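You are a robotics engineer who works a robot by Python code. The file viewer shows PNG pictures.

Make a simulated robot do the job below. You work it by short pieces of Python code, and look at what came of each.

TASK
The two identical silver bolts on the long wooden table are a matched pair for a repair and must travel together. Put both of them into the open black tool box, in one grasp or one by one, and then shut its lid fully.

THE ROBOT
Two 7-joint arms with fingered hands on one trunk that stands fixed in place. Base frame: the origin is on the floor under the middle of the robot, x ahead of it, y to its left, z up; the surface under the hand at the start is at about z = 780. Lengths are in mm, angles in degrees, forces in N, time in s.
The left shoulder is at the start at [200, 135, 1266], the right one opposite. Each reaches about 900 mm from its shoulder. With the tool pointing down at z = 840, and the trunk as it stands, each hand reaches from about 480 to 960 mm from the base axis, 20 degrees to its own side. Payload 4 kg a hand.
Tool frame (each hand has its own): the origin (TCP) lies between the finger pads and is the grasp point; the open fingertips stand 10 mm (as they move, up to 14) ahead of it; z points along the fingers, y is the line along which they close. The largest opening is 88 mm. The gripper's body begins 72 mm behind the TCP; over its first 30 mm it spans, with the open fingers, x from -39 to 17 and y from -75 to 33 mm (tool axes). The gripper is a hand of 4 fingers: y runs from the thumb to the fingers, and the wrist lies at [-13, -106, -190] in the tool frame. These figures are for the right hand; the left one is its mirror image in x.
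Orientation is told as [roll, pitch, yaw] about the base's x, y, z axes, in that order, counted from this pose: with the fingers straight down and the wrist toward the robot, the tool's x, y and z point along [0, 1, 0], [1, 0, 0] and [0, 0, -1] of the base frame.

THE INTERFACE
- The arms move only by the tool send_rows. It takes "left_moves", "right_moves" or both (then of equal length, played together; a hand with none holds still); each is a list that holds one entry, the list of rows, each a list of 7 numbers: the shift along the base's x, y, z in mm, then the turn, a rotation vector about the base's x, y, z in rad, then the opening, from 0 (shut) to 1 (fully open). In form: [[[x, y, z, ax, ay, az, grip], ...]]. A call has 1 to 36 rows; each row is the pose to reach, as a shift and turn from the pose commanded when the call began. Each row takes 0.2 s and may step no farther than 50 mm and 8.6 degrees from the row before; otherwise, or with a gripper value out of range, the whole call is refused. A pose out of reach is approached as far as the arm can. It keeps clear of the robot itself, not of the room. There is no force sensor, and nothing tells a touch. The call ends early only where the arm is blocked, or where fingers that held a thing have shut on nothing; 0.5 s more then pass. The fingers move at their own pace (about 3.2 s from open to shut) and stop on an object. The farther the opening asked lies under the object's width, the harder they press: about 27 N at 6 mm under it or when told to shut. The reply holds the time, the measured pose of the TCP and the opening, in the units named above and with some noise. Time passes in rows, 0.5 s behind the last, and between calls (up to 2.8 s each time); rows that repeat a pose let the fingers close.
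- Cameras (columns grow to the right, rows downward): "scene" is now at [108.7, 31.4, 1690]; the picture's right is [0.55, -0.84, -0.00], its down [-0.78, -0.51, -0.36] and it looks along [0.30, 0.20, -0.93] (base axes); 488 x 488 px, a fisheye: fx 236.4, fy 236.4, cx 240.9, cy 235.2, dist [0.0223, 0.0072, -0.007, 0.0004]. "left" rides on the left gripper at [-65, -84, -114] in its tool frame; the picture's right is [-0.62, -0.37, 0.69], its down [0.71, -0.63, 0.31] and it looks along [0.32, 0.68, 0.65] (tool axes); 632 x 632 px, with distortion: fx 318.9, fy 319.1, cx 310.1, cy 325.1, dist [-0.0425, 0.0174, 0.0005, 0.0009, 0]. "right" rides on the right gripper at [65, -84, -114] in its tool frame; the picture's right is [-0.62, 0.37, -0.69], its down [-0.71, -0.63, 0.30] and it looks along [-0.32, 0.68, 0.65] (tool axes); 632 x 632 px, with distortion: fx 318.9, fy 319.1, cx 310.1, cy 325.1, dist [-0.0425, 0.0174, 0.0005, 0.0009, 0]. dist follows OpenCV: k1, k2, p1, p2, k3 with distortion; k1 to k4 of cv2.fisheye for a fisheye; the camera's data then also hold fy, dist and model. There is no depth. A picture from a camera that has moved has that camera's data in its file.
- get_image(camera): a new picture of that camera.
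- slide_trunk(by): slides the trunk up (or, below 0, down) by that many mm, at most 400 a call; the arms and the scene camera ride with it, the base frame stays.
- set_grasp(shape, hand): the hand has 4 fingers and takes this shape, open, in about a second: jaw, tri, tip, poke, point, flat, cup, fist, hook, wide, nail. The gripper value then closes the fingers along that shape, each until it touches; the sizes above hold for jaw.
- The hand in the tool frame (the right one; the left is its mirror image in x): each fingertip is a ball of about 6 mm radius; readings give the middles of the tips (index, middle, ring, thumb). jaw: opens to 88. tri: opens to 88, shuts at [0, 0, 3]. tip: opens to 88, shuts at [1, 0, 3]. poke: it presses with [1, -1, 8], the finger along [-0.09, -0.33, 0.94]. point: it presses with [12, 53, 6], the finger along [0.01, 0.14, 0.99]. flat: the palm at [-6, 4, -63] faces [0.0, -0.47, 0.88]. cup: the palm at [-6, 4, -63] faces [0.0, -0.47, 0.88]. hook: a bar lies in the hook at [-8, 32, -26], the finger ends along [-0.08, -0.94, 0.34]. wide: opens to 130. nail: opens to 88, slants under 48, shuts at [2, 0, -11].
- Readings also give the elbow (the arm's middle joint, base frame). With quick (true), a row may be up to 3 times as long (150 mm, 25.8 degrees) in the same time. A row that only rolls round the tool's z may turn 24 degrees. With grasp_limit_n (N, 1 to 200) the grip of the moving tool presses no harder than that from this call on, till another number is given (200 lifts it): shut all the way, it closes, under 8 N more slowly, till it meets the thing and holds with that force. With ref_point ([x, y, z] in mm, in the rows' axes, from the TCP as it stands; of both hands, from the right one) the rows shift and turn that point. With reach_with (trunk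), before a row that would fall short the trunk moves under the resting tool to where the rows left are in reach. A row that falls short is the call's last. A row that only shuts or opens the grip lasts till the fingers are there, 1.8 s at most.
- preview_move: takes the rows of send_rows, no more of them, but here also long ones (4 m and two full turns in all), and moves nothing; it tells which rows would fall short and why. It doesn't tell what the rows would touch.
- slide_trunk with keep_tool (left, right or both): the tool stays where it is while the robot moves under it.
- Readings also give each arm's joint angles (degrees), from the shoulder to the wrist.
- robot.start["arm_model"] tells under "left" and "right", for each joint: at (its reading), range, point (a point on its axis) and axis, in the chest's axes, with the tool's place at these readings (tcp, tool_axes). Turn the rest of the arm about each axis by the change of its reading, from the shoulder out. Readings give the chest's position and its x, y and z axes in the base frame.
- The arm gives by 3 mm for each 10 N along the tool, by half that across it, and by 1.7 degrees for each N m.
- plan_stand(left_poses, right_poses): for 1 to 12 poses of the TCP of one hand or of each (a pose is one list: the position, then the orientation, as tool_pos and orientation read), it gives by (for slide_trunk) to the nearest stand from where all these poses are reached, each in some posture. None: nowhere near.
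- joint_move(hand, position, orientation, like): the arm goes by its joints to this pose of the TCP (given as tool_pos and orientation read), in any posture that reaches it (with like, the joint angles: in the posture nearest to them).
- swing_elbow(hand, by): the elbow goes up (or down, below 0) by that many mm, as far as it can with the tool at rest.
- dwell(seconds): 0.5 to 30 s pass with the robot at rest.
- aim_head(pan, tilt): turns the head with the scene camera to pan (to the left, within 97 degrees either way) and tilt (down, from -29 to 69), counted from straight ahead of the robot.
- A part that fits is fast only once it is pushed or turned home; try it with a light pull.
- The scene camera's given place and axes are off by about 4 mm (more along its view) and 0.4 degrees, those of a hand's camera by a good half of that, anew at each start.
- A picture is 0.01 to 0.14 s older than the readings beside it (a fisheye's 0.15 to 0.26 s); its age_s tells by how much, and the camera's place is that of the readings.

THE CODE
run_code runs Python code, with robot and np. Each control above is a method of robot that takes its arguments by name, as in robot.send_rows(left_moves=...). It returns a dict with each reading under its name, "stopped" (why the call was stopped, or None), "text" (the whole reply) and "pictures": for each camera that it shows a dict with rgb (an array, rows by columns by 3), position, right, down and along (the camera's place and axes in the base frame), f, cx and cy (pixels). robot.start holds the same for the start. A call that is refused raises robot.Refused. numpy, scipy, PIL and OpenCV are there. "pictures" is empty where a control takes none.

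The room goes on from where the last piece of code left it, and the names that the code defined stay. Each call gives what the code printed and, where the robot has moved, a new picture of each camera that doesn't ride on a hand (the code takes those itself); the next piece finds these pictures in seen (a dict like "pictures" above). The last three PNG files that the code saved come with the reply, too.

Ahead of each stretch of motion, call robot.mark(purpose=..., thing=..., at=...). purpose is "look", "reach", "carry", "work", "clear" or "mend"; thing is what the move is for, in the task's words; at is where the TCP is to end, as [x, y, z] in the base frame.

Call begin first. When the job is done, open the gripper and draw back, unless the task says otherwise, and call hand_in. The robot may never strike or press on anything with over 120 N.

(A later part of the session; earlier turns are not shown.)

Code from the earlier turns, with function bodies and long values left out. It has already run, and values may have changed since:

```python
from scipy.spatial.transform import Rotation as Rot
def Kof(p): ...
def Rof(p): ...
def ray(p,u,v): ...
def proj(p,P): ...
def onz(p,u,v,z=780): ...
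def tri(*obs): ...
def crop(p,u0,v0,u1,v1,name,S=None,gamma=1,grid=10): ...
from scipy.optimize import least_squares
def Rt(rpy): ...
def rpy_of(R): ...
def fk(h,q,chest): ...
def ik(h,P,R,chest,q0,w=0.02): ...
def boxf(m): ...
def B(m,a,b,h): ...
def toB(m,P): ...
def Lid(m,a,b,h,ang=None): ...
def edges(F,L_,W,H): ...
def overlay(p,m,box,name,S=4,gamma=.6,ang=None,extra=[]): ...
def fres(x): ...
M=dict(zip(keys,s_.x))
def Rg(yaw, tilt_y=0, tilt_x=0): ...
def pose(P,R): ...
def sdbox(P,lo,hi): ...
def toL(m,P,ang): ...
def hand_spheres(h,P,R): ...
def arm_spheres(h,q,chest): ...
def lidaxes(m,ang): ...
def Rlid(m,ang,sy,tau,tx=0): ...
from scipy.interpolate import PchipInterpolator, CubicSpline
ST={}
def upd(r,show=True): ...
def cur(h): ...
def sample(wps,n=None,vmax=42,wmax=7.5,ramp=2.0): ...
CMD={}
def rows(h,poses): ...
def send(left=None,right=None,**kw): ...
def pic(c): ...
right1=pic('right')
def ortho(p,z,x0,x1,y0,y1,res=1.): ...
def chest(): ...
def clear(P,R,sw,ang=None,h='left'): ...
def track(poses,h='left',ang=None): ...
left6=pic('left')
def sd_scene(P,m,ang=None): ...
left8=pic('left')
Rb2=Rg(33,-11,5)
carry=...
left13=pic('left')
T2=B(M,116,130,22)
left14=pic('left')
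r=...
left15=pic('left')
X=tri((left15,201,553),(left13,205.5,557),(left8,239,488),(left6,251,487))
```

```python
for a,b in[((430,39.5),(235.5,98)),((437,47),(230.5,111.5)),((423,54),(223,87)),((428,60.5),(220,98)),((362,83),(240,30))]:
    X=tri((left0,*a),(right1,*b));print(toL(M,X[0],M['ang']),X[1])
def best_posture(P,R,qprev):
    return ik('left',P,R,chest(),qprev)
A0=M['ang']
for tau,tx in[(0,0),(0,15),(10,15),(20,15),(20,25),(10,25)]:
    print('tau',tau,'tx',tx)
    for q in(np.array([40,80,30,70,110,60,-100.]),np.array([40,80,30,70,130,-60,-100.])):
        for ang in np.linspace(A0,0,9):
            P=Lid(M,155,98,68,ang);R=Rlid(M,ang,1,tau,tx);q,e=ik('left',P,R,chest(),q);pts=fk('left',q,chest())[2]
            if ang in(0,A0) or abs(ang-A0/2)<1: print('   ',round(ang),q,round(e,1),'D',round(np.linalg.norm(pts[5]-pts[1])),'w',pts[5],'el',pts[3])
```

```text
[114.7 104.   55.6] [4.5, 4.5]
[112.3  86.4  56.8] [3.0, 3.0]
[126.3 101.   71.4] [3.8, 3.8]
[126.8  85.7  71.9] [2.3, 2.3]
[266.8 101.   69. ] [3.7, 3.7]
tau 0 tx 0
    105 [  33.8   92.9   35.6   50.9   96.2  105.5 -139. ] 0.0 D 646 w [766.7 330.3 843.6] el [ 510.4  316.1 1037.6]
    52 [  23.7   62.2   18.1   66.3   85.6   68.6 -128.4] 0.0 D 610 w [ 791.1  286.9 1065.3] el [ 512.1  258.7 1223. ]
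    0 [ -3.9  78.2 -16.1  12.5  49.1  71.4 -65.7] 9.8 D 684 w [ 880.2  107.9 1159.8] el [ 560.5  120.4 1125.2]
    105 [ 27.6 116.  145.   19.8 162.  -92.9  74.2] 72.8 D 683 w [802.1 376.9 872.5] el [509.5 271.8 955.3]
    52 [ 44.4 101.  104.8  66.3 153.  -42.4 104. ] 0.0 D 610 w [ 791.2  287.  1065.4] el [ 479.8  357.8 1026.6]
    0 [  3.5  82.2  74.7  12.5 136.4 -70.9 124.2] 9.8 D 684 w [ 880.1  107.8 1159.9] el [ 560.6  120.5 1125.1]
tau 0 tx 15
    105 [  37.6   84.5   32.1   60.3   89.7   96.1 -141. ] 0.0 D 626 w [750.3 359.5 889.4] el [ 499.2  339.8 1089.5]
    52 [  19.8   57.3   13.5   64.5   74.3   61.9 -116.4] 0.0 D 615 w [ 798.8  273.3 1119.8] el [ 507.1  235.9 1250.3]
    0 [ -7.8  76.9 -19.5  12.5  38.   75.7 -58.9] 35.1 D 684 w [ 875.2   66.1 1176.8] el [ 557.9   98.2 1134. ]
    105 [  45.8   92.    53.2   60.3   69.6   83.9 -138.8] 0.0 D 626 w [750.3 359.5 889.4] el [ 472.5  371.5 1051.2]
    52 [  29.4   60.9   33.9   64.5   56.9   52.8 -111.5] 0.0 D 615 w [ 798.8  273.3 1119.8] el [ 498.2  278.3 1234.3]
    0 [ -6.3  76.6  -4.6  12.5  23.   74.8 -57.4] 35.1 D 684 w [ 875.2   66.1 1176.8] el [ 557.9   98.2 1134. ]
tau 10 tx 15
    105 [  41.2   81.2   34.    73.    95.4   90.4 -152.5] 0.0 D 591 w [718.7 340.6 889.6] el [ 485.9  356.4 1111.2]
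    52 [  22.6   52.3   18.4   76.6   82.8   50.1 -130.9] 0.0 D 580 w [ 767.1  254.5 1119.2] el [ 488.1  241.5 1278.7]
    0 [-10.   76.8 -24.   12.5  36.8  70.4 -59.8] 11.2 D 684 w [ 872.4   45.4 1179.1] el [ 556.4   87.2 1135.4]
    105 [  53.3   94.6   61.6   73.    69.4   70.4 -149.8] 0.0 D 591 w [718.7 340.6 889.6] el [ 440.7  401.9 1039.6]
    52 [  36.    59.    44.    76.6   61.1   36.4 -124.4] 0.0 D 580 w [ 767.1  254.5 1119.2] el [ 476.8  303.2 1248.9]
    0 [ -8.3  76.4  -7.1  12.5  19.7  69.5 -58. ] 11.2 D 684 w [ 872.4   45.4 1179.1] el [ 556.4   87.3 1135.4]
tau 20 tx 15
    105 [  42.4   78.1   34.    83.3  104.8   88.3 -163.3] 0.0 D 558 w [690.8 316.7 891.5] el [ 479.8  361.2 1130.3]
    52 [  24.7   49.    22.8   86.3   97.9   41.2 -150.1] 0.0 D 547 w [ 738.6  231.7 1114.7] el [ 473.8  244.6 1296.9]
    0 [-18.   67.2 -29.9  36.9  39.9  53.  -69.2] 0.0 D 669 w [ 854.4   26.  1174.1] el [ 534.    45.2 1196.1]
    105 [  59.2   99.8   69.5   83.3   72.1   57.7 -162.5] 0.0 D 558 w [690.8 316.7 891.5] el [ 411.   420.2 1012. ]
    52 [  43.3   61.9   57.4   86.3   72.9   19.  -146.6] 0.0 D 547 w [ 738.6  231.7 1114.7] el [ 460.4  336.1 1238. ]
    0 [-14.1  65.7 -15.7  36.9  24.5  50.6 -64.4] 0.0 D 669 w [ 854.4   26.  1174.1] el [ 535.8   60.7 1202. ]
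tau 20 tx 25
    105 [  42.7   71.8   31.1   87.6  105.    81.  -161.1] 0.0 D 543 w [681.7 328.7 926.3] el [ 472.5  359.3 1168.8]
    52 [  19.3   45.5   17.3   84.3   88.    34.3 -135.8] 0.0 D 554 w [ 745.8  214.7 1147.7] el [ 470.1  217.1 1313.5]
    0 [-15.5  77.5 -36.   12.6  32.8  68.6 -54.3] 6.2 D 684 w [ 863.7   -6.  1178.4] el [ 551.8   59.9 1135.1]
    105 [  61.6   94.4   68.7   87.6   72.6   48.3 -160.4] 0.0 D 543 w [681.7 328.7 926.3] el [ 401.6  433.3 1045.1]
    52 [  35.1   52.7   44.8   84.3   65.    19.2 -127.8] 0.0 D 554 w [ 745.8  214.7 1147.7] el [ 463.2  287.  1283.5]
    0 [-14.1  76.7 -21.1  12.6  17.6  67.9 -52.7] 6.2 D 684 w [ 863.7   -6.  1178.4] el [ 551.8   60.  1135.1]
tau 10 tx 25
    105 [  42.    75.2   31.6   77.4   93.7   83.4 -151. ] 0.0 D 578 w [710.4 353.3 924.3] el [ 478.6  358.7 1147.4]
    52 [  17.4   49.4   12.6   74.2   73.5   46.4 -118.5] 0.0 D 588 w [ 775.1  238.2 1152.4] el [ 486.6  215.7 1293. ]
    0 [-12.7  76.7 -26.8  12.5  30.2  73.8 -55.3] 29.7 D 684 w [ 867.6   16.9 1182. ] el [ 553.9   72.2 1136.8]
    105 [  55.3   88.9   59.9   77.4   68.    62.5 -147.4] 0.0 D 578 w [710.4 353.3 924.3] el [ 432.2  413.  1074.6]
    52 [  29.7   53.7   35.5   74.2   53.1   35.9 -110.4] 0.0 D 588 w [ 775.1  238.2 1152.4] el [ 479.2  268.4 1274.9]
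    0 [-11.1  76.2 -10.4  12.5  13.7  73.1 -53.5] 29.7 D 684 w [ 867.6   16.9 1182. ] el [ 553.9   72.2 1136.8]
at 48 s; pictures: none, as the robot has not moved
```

```python
TAU,TX=17,6
def Hpose(ang,h=67,a=155,b=95): return Lid(M,a,b,h,ang),Rlid(M,ang,1,TAU,TX)
q0=np.array(ST['left_joint angles']);ch=chest()
Ppre,Rpre=Hpose(A0,h=67+40,a=143)
qT,e=ik('left',Ppre,Rpre,ch,np.array([42,80,32,80,100,88,-158.]));print(qT,e)
def ikpos(P,qs):
    W=np.array([.05,.05,.3,.05,1,1,1]);s=least_squares(lambda q:np.r_[fk('left',q,ch)[0]-P,W*(q-qs)],qs);return s.x
way=[q0]
for P,f in[(B(M,-35,85,185),0.12),(B(M,-105,-40,190),0.35),(B(M,-70,-165,192),0.62),(B(M,50,-185,195),0.88)]:
    way.append(ikpos(P,q0+(qT-q0)*f))
way.append(qT);way=np.array(way);print(way)
def jpath(way,g0,g1,vmax=40,wmax=7.3,ramp=2):
    F=[fk('left',q,ch)[:2] for q in way]
    d=[max(np.linalg.norm(F[i+1][0]-F[i][0])/vmax,np.degrees(Rot.from_matrix(F[i+1][1]@F[i][1].T).magnitude())/wmax) for i in range(len(F)-1)]
    t=np.r_[0,np.cumsum(d)];sp=CubicSpline(t,way,bc_type='natural');tt=np.linspace(0,t[-1],300);F=[fk('left',q,ch)[:2] for q in sp(tt)]
    s=np.r_[0,np.cumsum([max(np.linalg.norm(F[i+1][0]-F[i][0])/vmax,np.degrees(Rot.from_matrix(F[i+1][1]@F[i][1].T).magnitude())/wmax) for i in range(len(F)-1)])]
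    n=int(np.ceil(s[-1]+ramp));k=np.arange(n);v=np.minimum(1,np.minimum(k+1,n-k)/(ramp+1));Q=sp(np.interp(np.cumsum(v)/v.sum()*s[-1],s,tt))
    return [(fk('left',q,ch)[0],Rot.from_matrix(fk('left',q,ch)[1]).as_matrix(),g0+(g1-g0)*min(1,(i+1)/(n*.6))) for i,q in enumerate(Q)],Q
reach,Q=jpath(way,1,0.48)
for (P,R,_),q in zip(reach,Q):
    C,r_=arm_spheres('left',q,ch);d,dl=sd_scene(C,M);print(toB(M,P),q,round((d-r_).min()),round((dl-r_).min()),int((dl-r_).argmin()),round((C[:,2]-r_).min()))
arc=[(*Hpose(a),0) for a in np.linspace(A0,0,10)]
print(robot.preview_move(left_moves=rows('left',reach+arc))['text'])
```

```text
[  44.9   84.6   35.    78.9   99.2   97.8 -161.3] 0.001001068520873659
[[ -11.9   56.1   12.3   63.7  134.6  -39.6  -97.3]
 [ -10.2   37.6   15.2   96.5  130.4  -23.1 -105. ]
 [   9.3   21.9   20.4  128.8  122.2    8.5 -119.7]
 [  47.7   29.9   26.3  139.9  112.6   45.6 -137. ]
 [  58.4   67.5   32.3  115.6  103.4   81.4 -153.6]
 [  44.9   84.6   35.    78.9   99.2   97.8 -161.3]]
[ 73.4 126.3 165.7] [-12.   54.2  12.6  67.  134.2 -38.2 -98. ] 65 74 14 938
[ 48.3 122.6 170.4] [-12.1  50.6  13.1  73.5 133.5 -35.4 -99.3] 56 86 13 942
[ 11.7 111.8 176.7] [ -11.9   45.2   13.9   83.   132.4  -30.9 -101.4] 58 86 9 949
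[-22.2  94.2 182.6] [ -10.9   39.8   14.8   92.6  131.   -25.6 -103.8] 55 78 9 955
[-51.8  70.1 188.3] [  -8.8   34.4   15.9  102.1  129.4  -19.3 -106.8] 56 72 9 960
[-76.2  40.3 192.4] [  -5.3   29.3   17.1  111.3  127.5  -11.8 -110.3] 64 59 7 965
[-94.2   6.2 193.3] [  -0.1   25.1   18.5  119.8  125.3   -3.4 -114.2] 72 44 5 966
[-104.1  -31.   190.9] [   7.2   22.3   20.1  127.3  122.8    6.1 -118.6] 79 38 5 964
[-103.7  -69.4  186.8] [  16.8   21.6   21.7  133.   120.2   16.4 -123.4] 91 37 5 960
[ -95.4 -106.7  184.7] [  27.9   23.    23.4  137.   117.5   26.9 -128.3] 113 31 4 959
[ -84.5 -136.3  186.3] [  37.7   25.7   24.8  139.   115.1   36.  -132.5] 136 39 3 962
[ -73.3 -159.2  190.5] [  45.6   28.9   26.   139.9  113.2   43.6 -136. ] 159 51 3 967
[ -62.1 -176.8  195.8] [  52.    32.7   27.1  139.8  111.4   50.3 -139.2] 180 64 3 970
[ -50.3 -189.7  201.1] [  56.7   37.    28.1  139.   109.9   56.3 -142. ] 197 76 3 972
[ -36.8 -198.4  205.4] [  60.1   41.9   29.   137.1  108.4   61.9 -144.5] 211 86 3 974
[ -21.  -202.9  207.6] [  62.    47.5   29.8  134.2  107.1   67.  -146.9] 220 93 3 955
[  -2.1 -202.6  206.6] [  62.3   53.6   30.6  130.   105.9   71.7 -149.1] 222 95 4 928
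[  19.9 -197.   202.2] [  61.2   60.1   31.4  124.3  104.7   76.2 -151.2] 213 83 4 898
[  44.4 -187.3  196.2] [  59.    66.3   32.1  117.2  103.7   80.5 -153.2] 200 70 3 868
[  69.1 -177.2  192.3] [  56.3   71.4   32.8  109.6  102.7   84.4 -155.1] 188 57 3 844
[  92.  -168.1  191.7] [  53.5   75.4   33.4  101.9  101.7   88.  -156.7] 177 50 3 826
[ 112.1 -159.5  193.6] [  50.6   78.8   33.9   94.2  100.9   91.4 -158.3] 168 43 0 812
[ 129.3 -151.3  197.1] [  47.8   81.8   34.5   86.6  100.1   94.6 -159.8] 160 35 0 802
[ 138.8 -146.   199.8] [  45.9   83.6   34.8   81.4   99.5   96.8 -160.8] 155 29 0 797
[ 143.  -143.4  201.1] [  44.9   84.6   35.    78.9   99.2   97.8 -161.3] 153 27 0 794
every row is in reach
left fingertips at the last pose, as now bent (base frame): [[941.0, -4.0, 966.0], [927.0, 8.0, 1012.0], [936.0, 15.0, 1022.0], [921.0, 28.0, 971.0]]
at 48 s; pictures: scene
```

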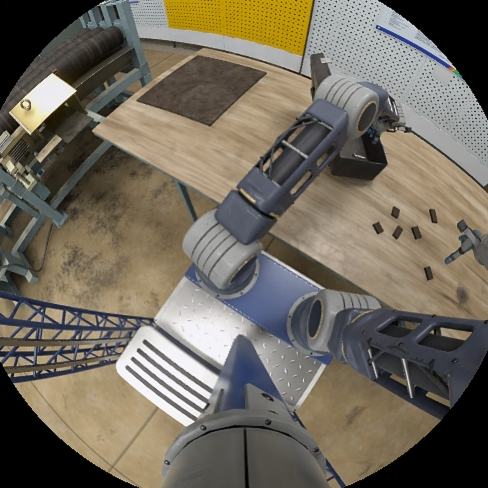

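```python
TAU,TX=18,8
def Hpose(ang,h=68,a=152,b=95): return Lid(M,a,b,h,ang),Rlid(M,ang,1,TAU,TX)
o_,ea,eb=boxf(M)
Pg,Rpre=Hpose(A0);Ppre=Pg-38*eb-12*ea
qT,e=ik('left',Ppre,Rpre,ch,np.array([42,80,32,80,100,88,-158.]));print(qT,e)
way=[q0]
for P,f in[(B(M,-35,85,185),0.12),(B(M,-110,-40,195),0.35),(B(M,-72,-165,200),0.62),(B(M,50,-185,205),0.88)]:
    way.append(ikpos(P,q0+(qT-q0)*f))
way.append(qT);way=np.array(way)
reach,Q=jpath(way,0.28,0.48)
out=[]
for (P,R,_),q in zip(reach,Q):
    C,r_=arm_spheres('left',q,ch);d,dl=sd_scene(C,M);out.append((round((d-r_).min()),round((dl-r_).min()),round((C[:,2]-r_).min())))
print(out)
pv=robot.preview_move(left_moves=rows('left',reach+[(*Hpose(a),0) for a in np.linspace(A0,0,10)]))['text'];print(pv)
if pv.startswith('every row') and min(min(o[:2]) for o in out)>20 and min(o[2] for o in out)>805:
    robot.mark(purpose='reach',thing='handle of the tool box lid',at=Pg.tolist())
    r=send(left=reach,grasp_limit_n=20)
    left16=pic('left')
    HE=edges(lambda a,b,h:Lid(M,a+126,b+86,h+61),141,18,10)
    overlay(left16,M,(0,0,632,632),'a.png',S=2,extra=HE);crop(left16,230,250,480,500,'b.png',S=5,gamma=.7)
```

```text
[  45.9   81.7   34.8   82.9  100.2   96.  -162.9] 0.0011249424978308216
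[(65, 74, 938), (56, 85, 942), (57, 84, 948), (54, 77, 955), (58, 73, 962), (69, 62, 967), (79, 50, 970), (87, 44, 969), (99, 40, 967), (121, 33, 968), (146, 41, 973), (170, 53, 976), (191, 66, 979), (209, 78, 982), (222, 87, 983), (228, 92, 959), (222, 90, 929), (209, 74, 897), (195, 60, 870), (183, 51, 849), (173, 41, 833), (165, 33, 821), (160, 28, 814), (157, 25, 810)]
every row is in reach
left fingertips at the last pose, as now bent (base frame): [[939.0, -5.0, 966.0], [924.0, 5.0, 1013.0], [933.0, 12.0, 1023.0], [919.0, 26.0, 973.0]]
{'stopped': None, 'time': 53.0, 'left_tool_pos': [802.2, 212.2, 991.7], 'left_orientation': [-141.6, -82.9, 99.0], 'left_opening': 41.2, 'left_fingertips': [[-1.1, 26.8, 3.6], [7.2, -2.4, -40.0], [20.3, -5.6, -46.1], [0.0, -27.4, 2.0]], 'left_joint angles': [38.3, 77.0, 22.6, 83.4, 110.7, 105.0, -160.5], 'left_elbow': [489.5, 345.6, 1132.4], 'right_tool_pos': [501.1, -349.9, 1097.3], 'chest position': [201.8, 0.4, 1084.9]}
at 53 s; pictures: scene, a.png, b.png
```

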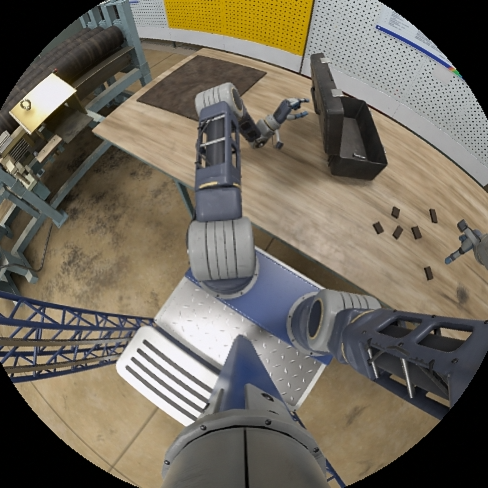

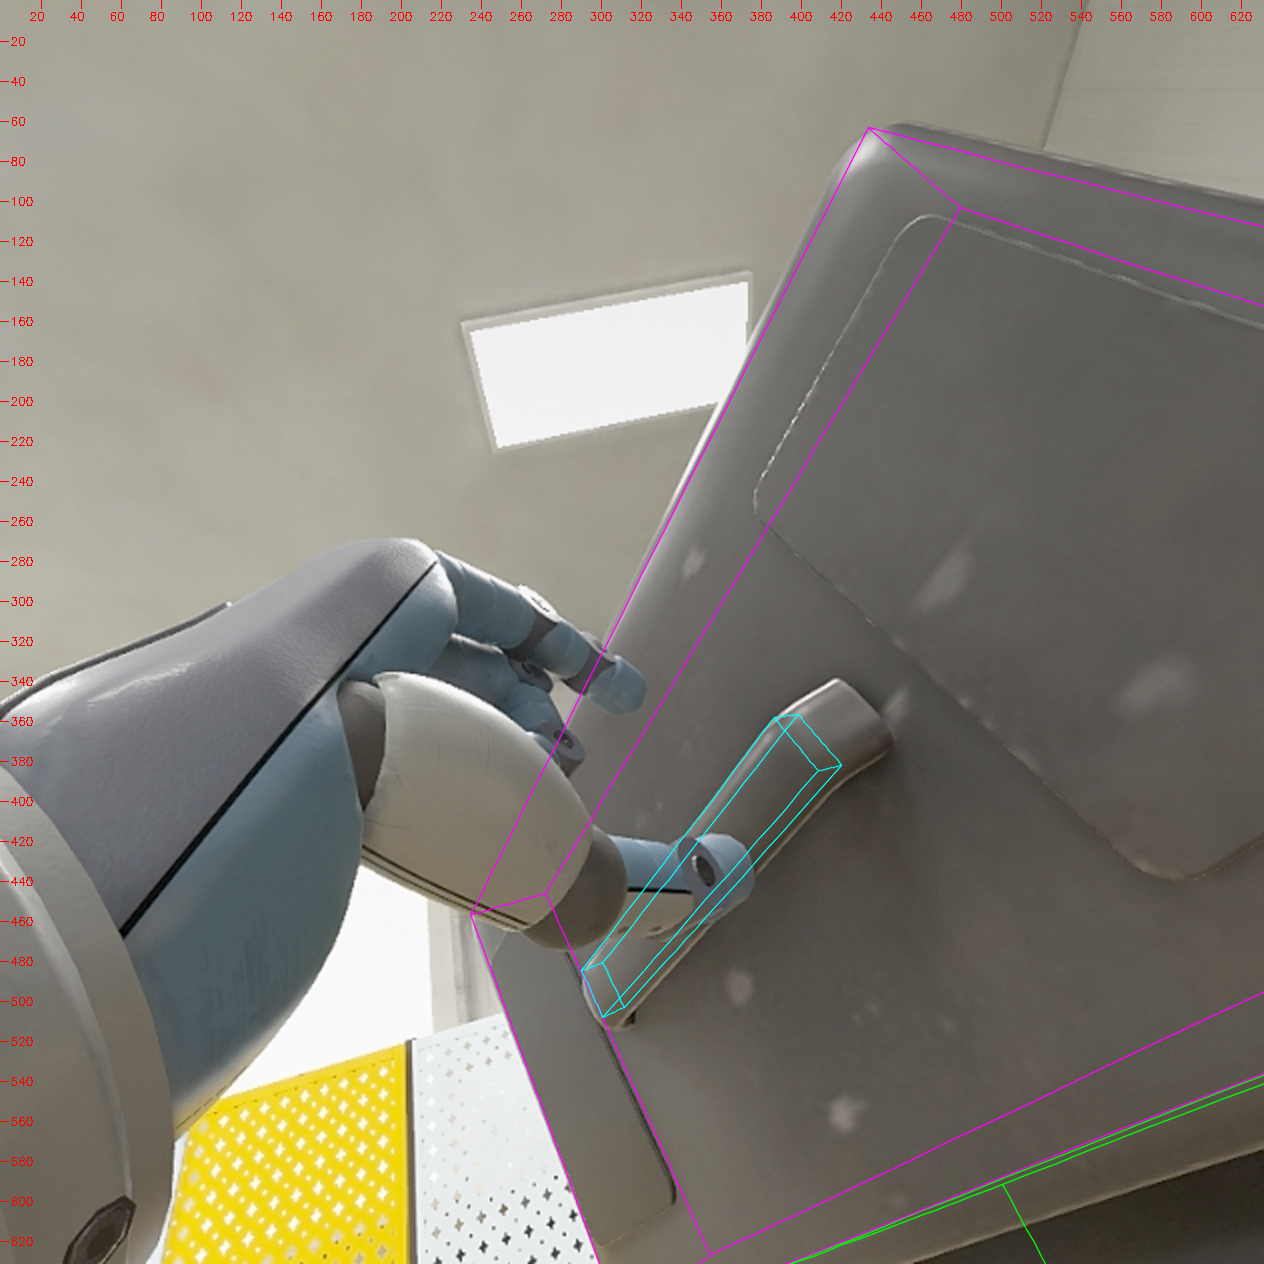

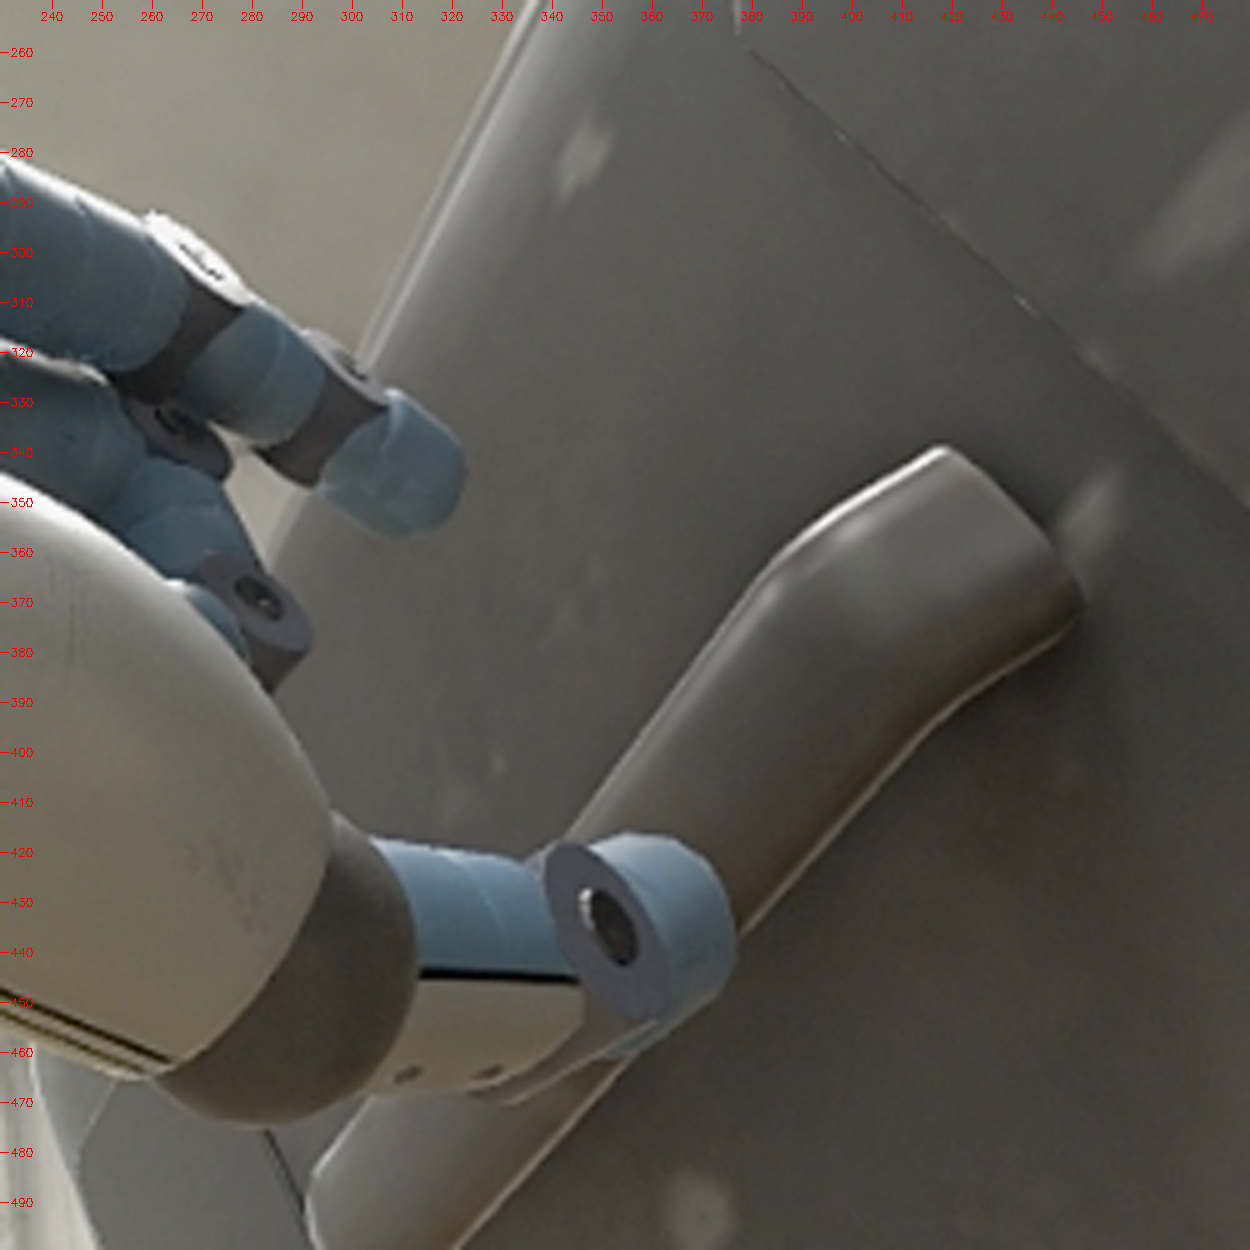

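```python
for a,b in[((439,44.3),(448,353)),((406,16.5),(346,281)),((454,32.5),(472,288)),((470.5,46.5),(577,349)),((411.5,84),(422,557)),((430,39.5),(418,339)),((437,47),(446.5,370)),((423,54),(384,363)),((428,60.5),(412,394))]:
    X=tri((left0,*a),(left16,*b));X2=tri((left0,*a),(left16,b[0]-4,b[1]+3));print(toL(M,X[0],A0),X[1],toL(M,X2[0],A0),X2[1])
for a,b in[((235.5,98),(418,339)),((230.5,111.5),(446.5,370)),((223,87),(384,363))]:
    X=tri((right1,*a),(left16,b[0]-4,b[1]+3));print('r',toL(M,X[0],A0),X[1])
P,R=cur('left');print(toL(M,P,A0),toL(M,CMD['left'][0],A0),toL(M,P+np.array(ST['left_fingertips'])@R.T,A0))
print(np.degrees(Rot.from_matrix(R@CMD['left'][1].T).as_rotvec()))
```

```text
[109.4  88.8  52.2] [1.2, 1.2] [110.7  88.8  52.5] [0.0, 0.0]
[122.4 169.4  54.7] [0.1, 0.1] [123.8 169.5  55.5] [1.5, 1.5]
[77.1 99.4 55.3] [1.5, 1.5] [78.2 99.5 55.4] [0.4, 0.4]
[71.3 53.8 51.9] [1.4, 1.4] [72.3 53.6 51.6] [0.6, 0.6]
[207.2  23.8  48.5] [0.2, 0.2] [208.1  23.8  49.7] [1.6, 1.6]
[116.4 106.2  51.8] [1.3, 1.3] [117.7 106.2  52.3] [0.0, 0.0]
[116.6  83.9  50.8] [0.7, 0.7] [117.9  83.9  51.2] [0.5, 0.5]
[128.9 103.8  69.8] [0.8, 0.8] [130.1 103.8  70.5] [2.1, 2.1]
[130.8  83.3  67. ] [0.3, 0.3] [132.   83.2  67.6] [1.0, 1.0]
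r [113.3 101.8  58.5] [1.6, 1.6]
r [114.8  81.9  58. ] [0.1, 0.1]
r [127.   99.4  75. ] [3.0, 3.0]
[140.6 105.2 104.1] [140.  104.6 104.8] [[141.8 131.2  96.7]
 [134.8 108.6 144.3]
 [145.2 106.3 154.6]
 [140.   77.8 106. ]]
[0.3 0.2 0.3]
at 53 s; pictures: none, as the robot has not moved
```

```python
def Hpose(ang,h=67,a=153,b=94): return Lid(M,a,b,h,ang),Rlid(M,ang,1,TAU,TX)
Pg,Rh=Hpose(A0)
robot.mark(purpose='reach',thing='handle of the tool box lid',at=Pg.tolist())
pp=sample([CMD['left'],(Hpose(A0,h=82,a=149,b=96)[0],Rh,0.44),(Pg,Rh,0.40)],n=5)
r=send(left=pp+[(Pg,Rh,0.)],grasp_limit_n=20)
left17=pic('left');crop(left17,230,250,480,500,'b.png',S=5,gamma=.7)
P,R=cur('left');print(toL(M,P+np.array(ST['left_fingertips'])@R.T,A0))
sc=pic('scene');crop(sc,260,45,400,190,'c.png',S=8,gamma=.6)
```

```text
{'stopped': None, 'time': 55.8, 'left_tool_pos': [832.0, 183.4, 990.4], 'left_orientation': [-140.9, -82.8, 98.1], 'left_opening': 15.5, 'left_fingertips': [[-1.2, 11.3, 3.0], [7.0, -3.3, -43.5], [21.3, -6.1, -50.0], [0.1, -15.5, 2.2]], 'left_joint angles': [34.6, 79.0, 24.5, 78.4, 112.9, 101.6, -159.9], 'left_elbow': [504.1, 327.5, 1123.2], 'right_tool_pos': [501.0, -349.8, 1097.2], 'chest position': [201.8, 0.4, 1084.8]}
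[[152.7 104.7  61.3]
 [145.5  96.9 109.5]
 [157.   95.1 120.5]
 [152.5  78.3  66.1]]
at 56 s; pictures: scene, b.png, c.png
```

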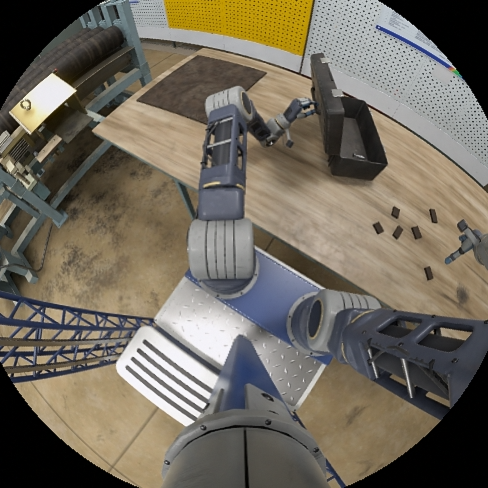

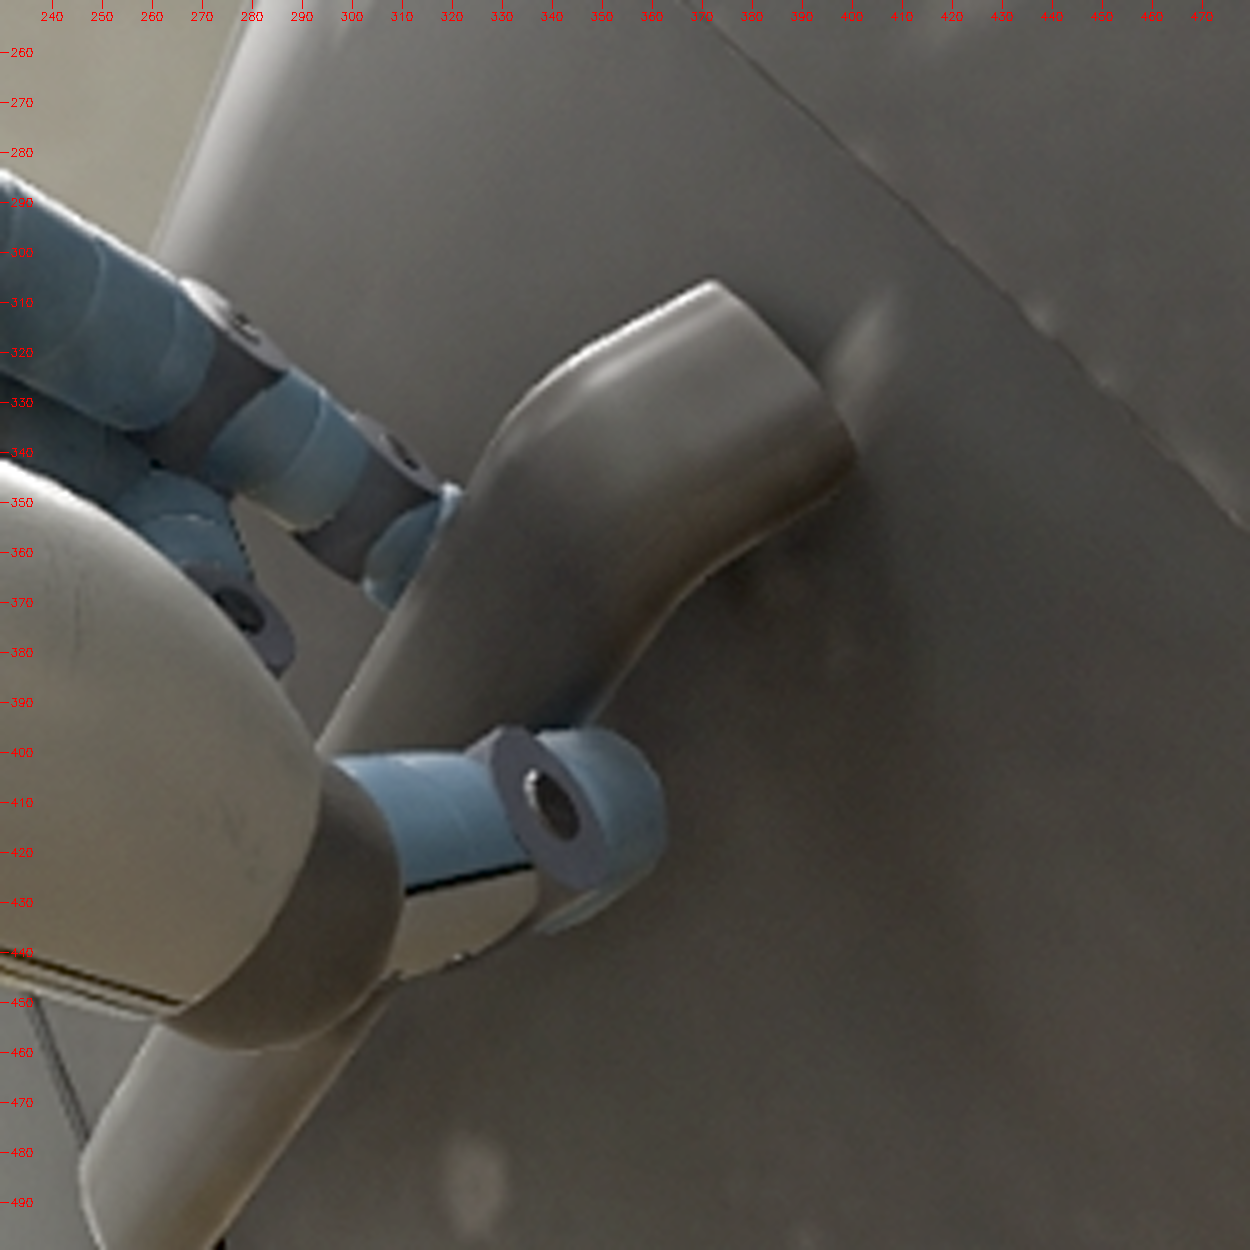

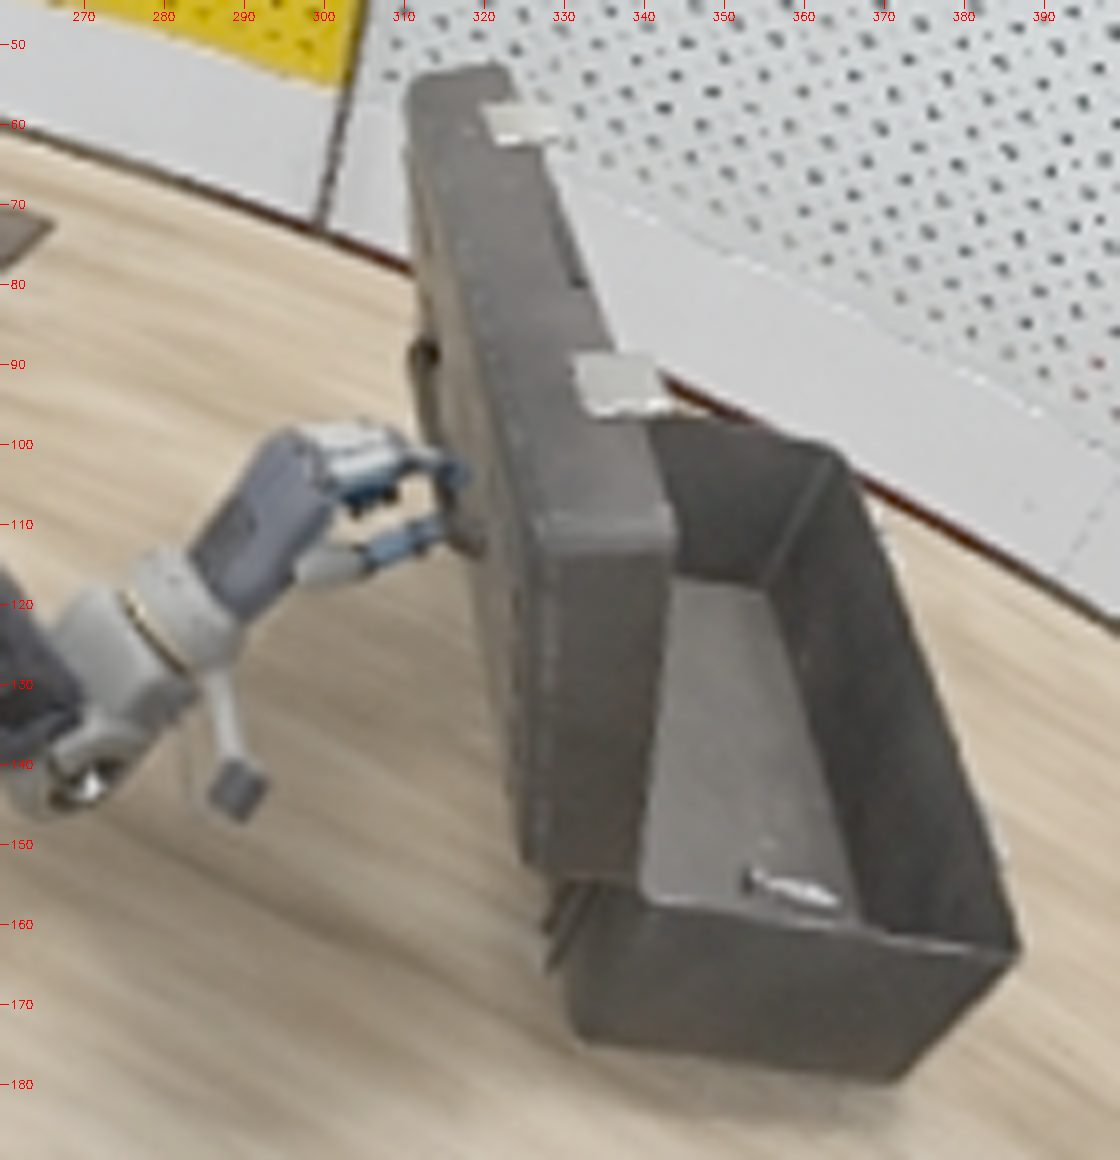

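```python
def ease(n,ramp=2):
    k=np.arange(n);v=np.minimum(1,np.minimum(k+1,n-k)/(ramp+1));return np.cumsum(v)/v.sum()
angs=A0+(10-A0)*ease(18)
arc=[(*Hpose(a),0.) for a in angs]
pv=robot.preview_move(left_moves=rows('left',arc+[(*Hpose(-2),0.)]))['text'];print(pv)
if pv.startswith('every row'):
    robot.mark(purpose='work',thing='lid of the tool box',at=Hpose(0)[0].tolist())
    r=send(left=arc)
    left18=pic('left');crop(left18,0,0,632,632,'b.png',S=2,gamma=.7,grid=20)
    print(toL(M,cur('left')[0],10))
    sc=pic('scene');overlay(sc,M,(290,45,420,200),'c.png',S=8,ang=10)
    right18=pic('right');crop(right18,0,0,150,150,'a.png',gamma=.7)
```

```text
every row is in reach
left fingertips at the last pose, as now bent (base frame): [[935.0, 0.0, 963.0], [926.0, 2.0, 1011.0], [935.0, 9.0, 1022.0], [922.0, 22.0, 968.0]]
{'stopped': None, 'time': 59.8, 'left_tool_pos': [921.1, 23.4, 987.7], 'left_orientation': [18.0, -1.6, -58.5], 'left_opening': 14.8, 'left_fingertips': [[-0.8, 11.4, 2.8], [8.0, -2.5, -48.8], [21.8, -3.7, -54.9], [0.2, -13.9, 2.4]], 'left_joint angles': [-11.4, 55.8, -16.5, 58.6, 56.6, 41.1, -94.0], 'left_elbow': [513.4, 83.1, 1257.8], 'right_tool_pos': [501.1, -350.3, 1097.1], 'chest position': [202.0, 0.0, 1084.8]}
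[151.7  92.9  66.6]
at 60 s; pictures: scene, b.png, c.png, a.png
```

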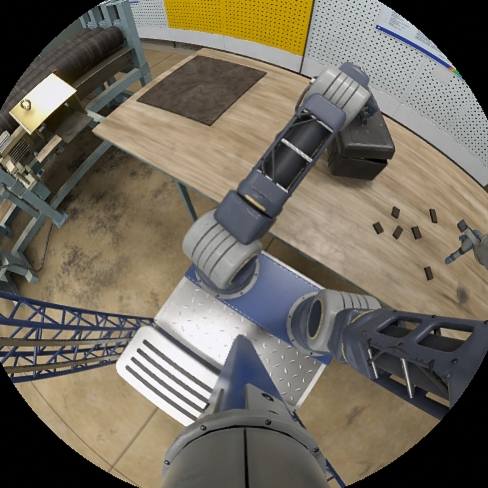

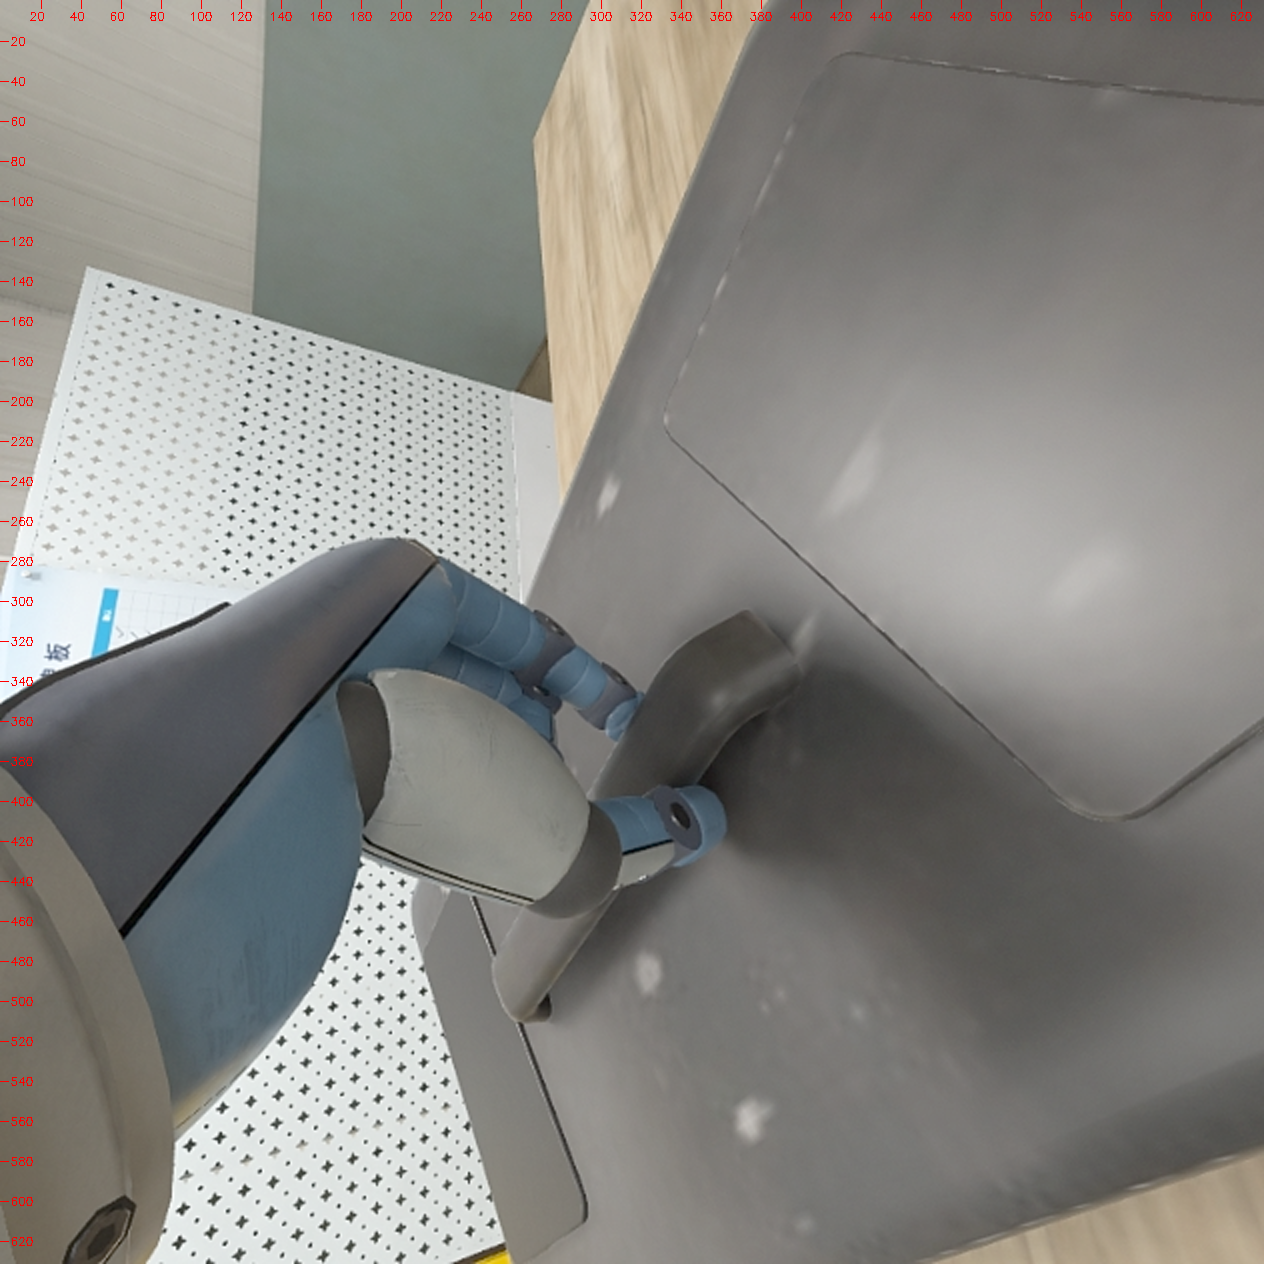

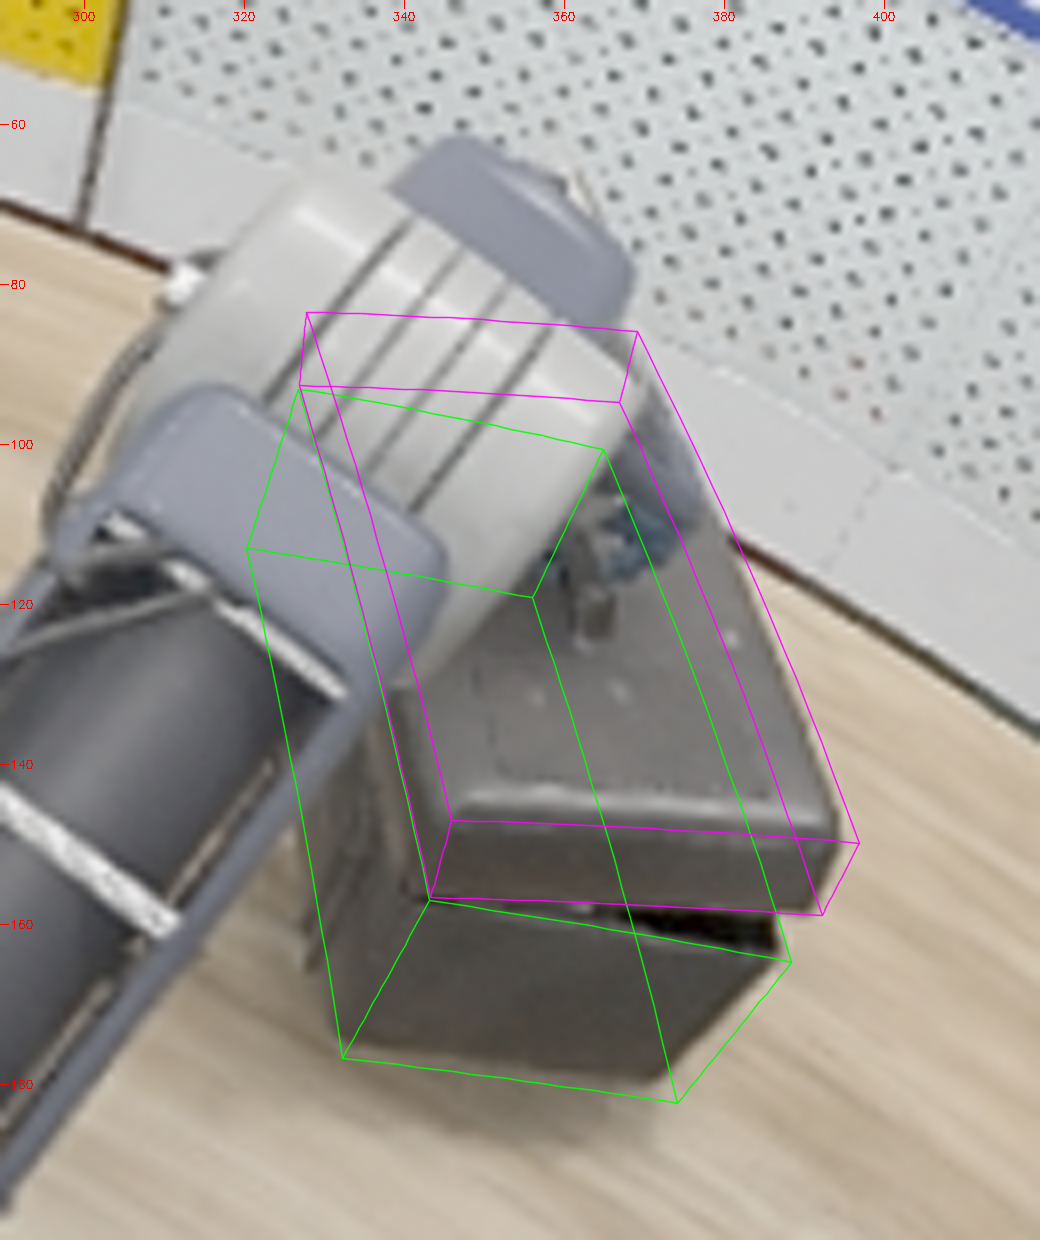

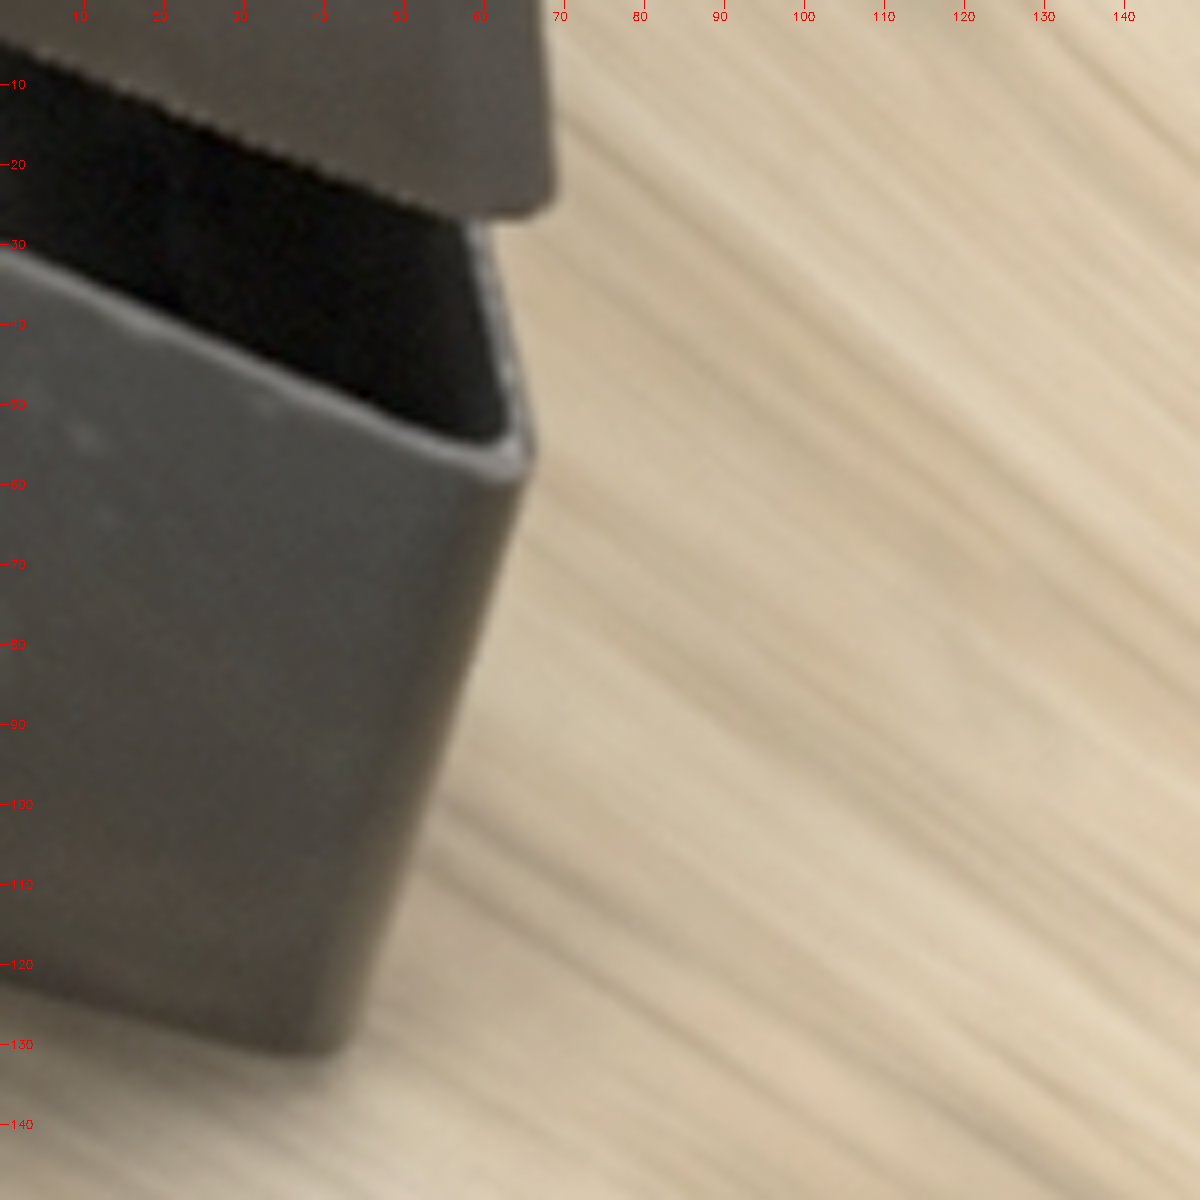

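```python
arc=[(*Hpose(a),0.) for a in (8,5,2.5,0.5,-1,-2)]
robot.mark(purpose='work',thing='lid of the tool box',at=Hpose(-2)[0].tolist())
r=send(left=arc)
print(toL(M,cur('left')[0],0),toL(M,CMD['left'][0],0))
left19=pic('left');crop(left19,0,0,632,632,'b.png',S=2,gamma=.7,grid=20)
sc=pic('scene');crop(sc,290,45,420,200,'c.png',S=8,gamma=.6)
right19=pic('right');crop(right19,0,0,150,150,'a.png',gamma=.7)
```

```text
{'stopped': None, 'time': 61.5, 'left_tool_pos': [931.0, 10.5, 971.2], 'left_orientation': [18.3, 9.8, -58.3], 'left_opening': 14.4, 'left_fingertips': [[-0.8, 10.2, 2.3], [8.0, -2.5, -48.8], [21.8, -3.7, -54.9], [-1.2, -15.4, 3.0]], 'left_joint angles': [-16.5, 64.6, -26.8, 42.2, 45.4, 51.0, -77.0], 'left_elbow': [533.2, 55.5, 1209.8], 'right_tool_pos': [501.1, -350.1, 1096.9], 'chest position': [201.6, 0.1, 1084.9]}
[154.   95.8  67.4] [153.   96.3  63.2]
at 61 s; pictures: scene, b.png, c.png, a.png
```

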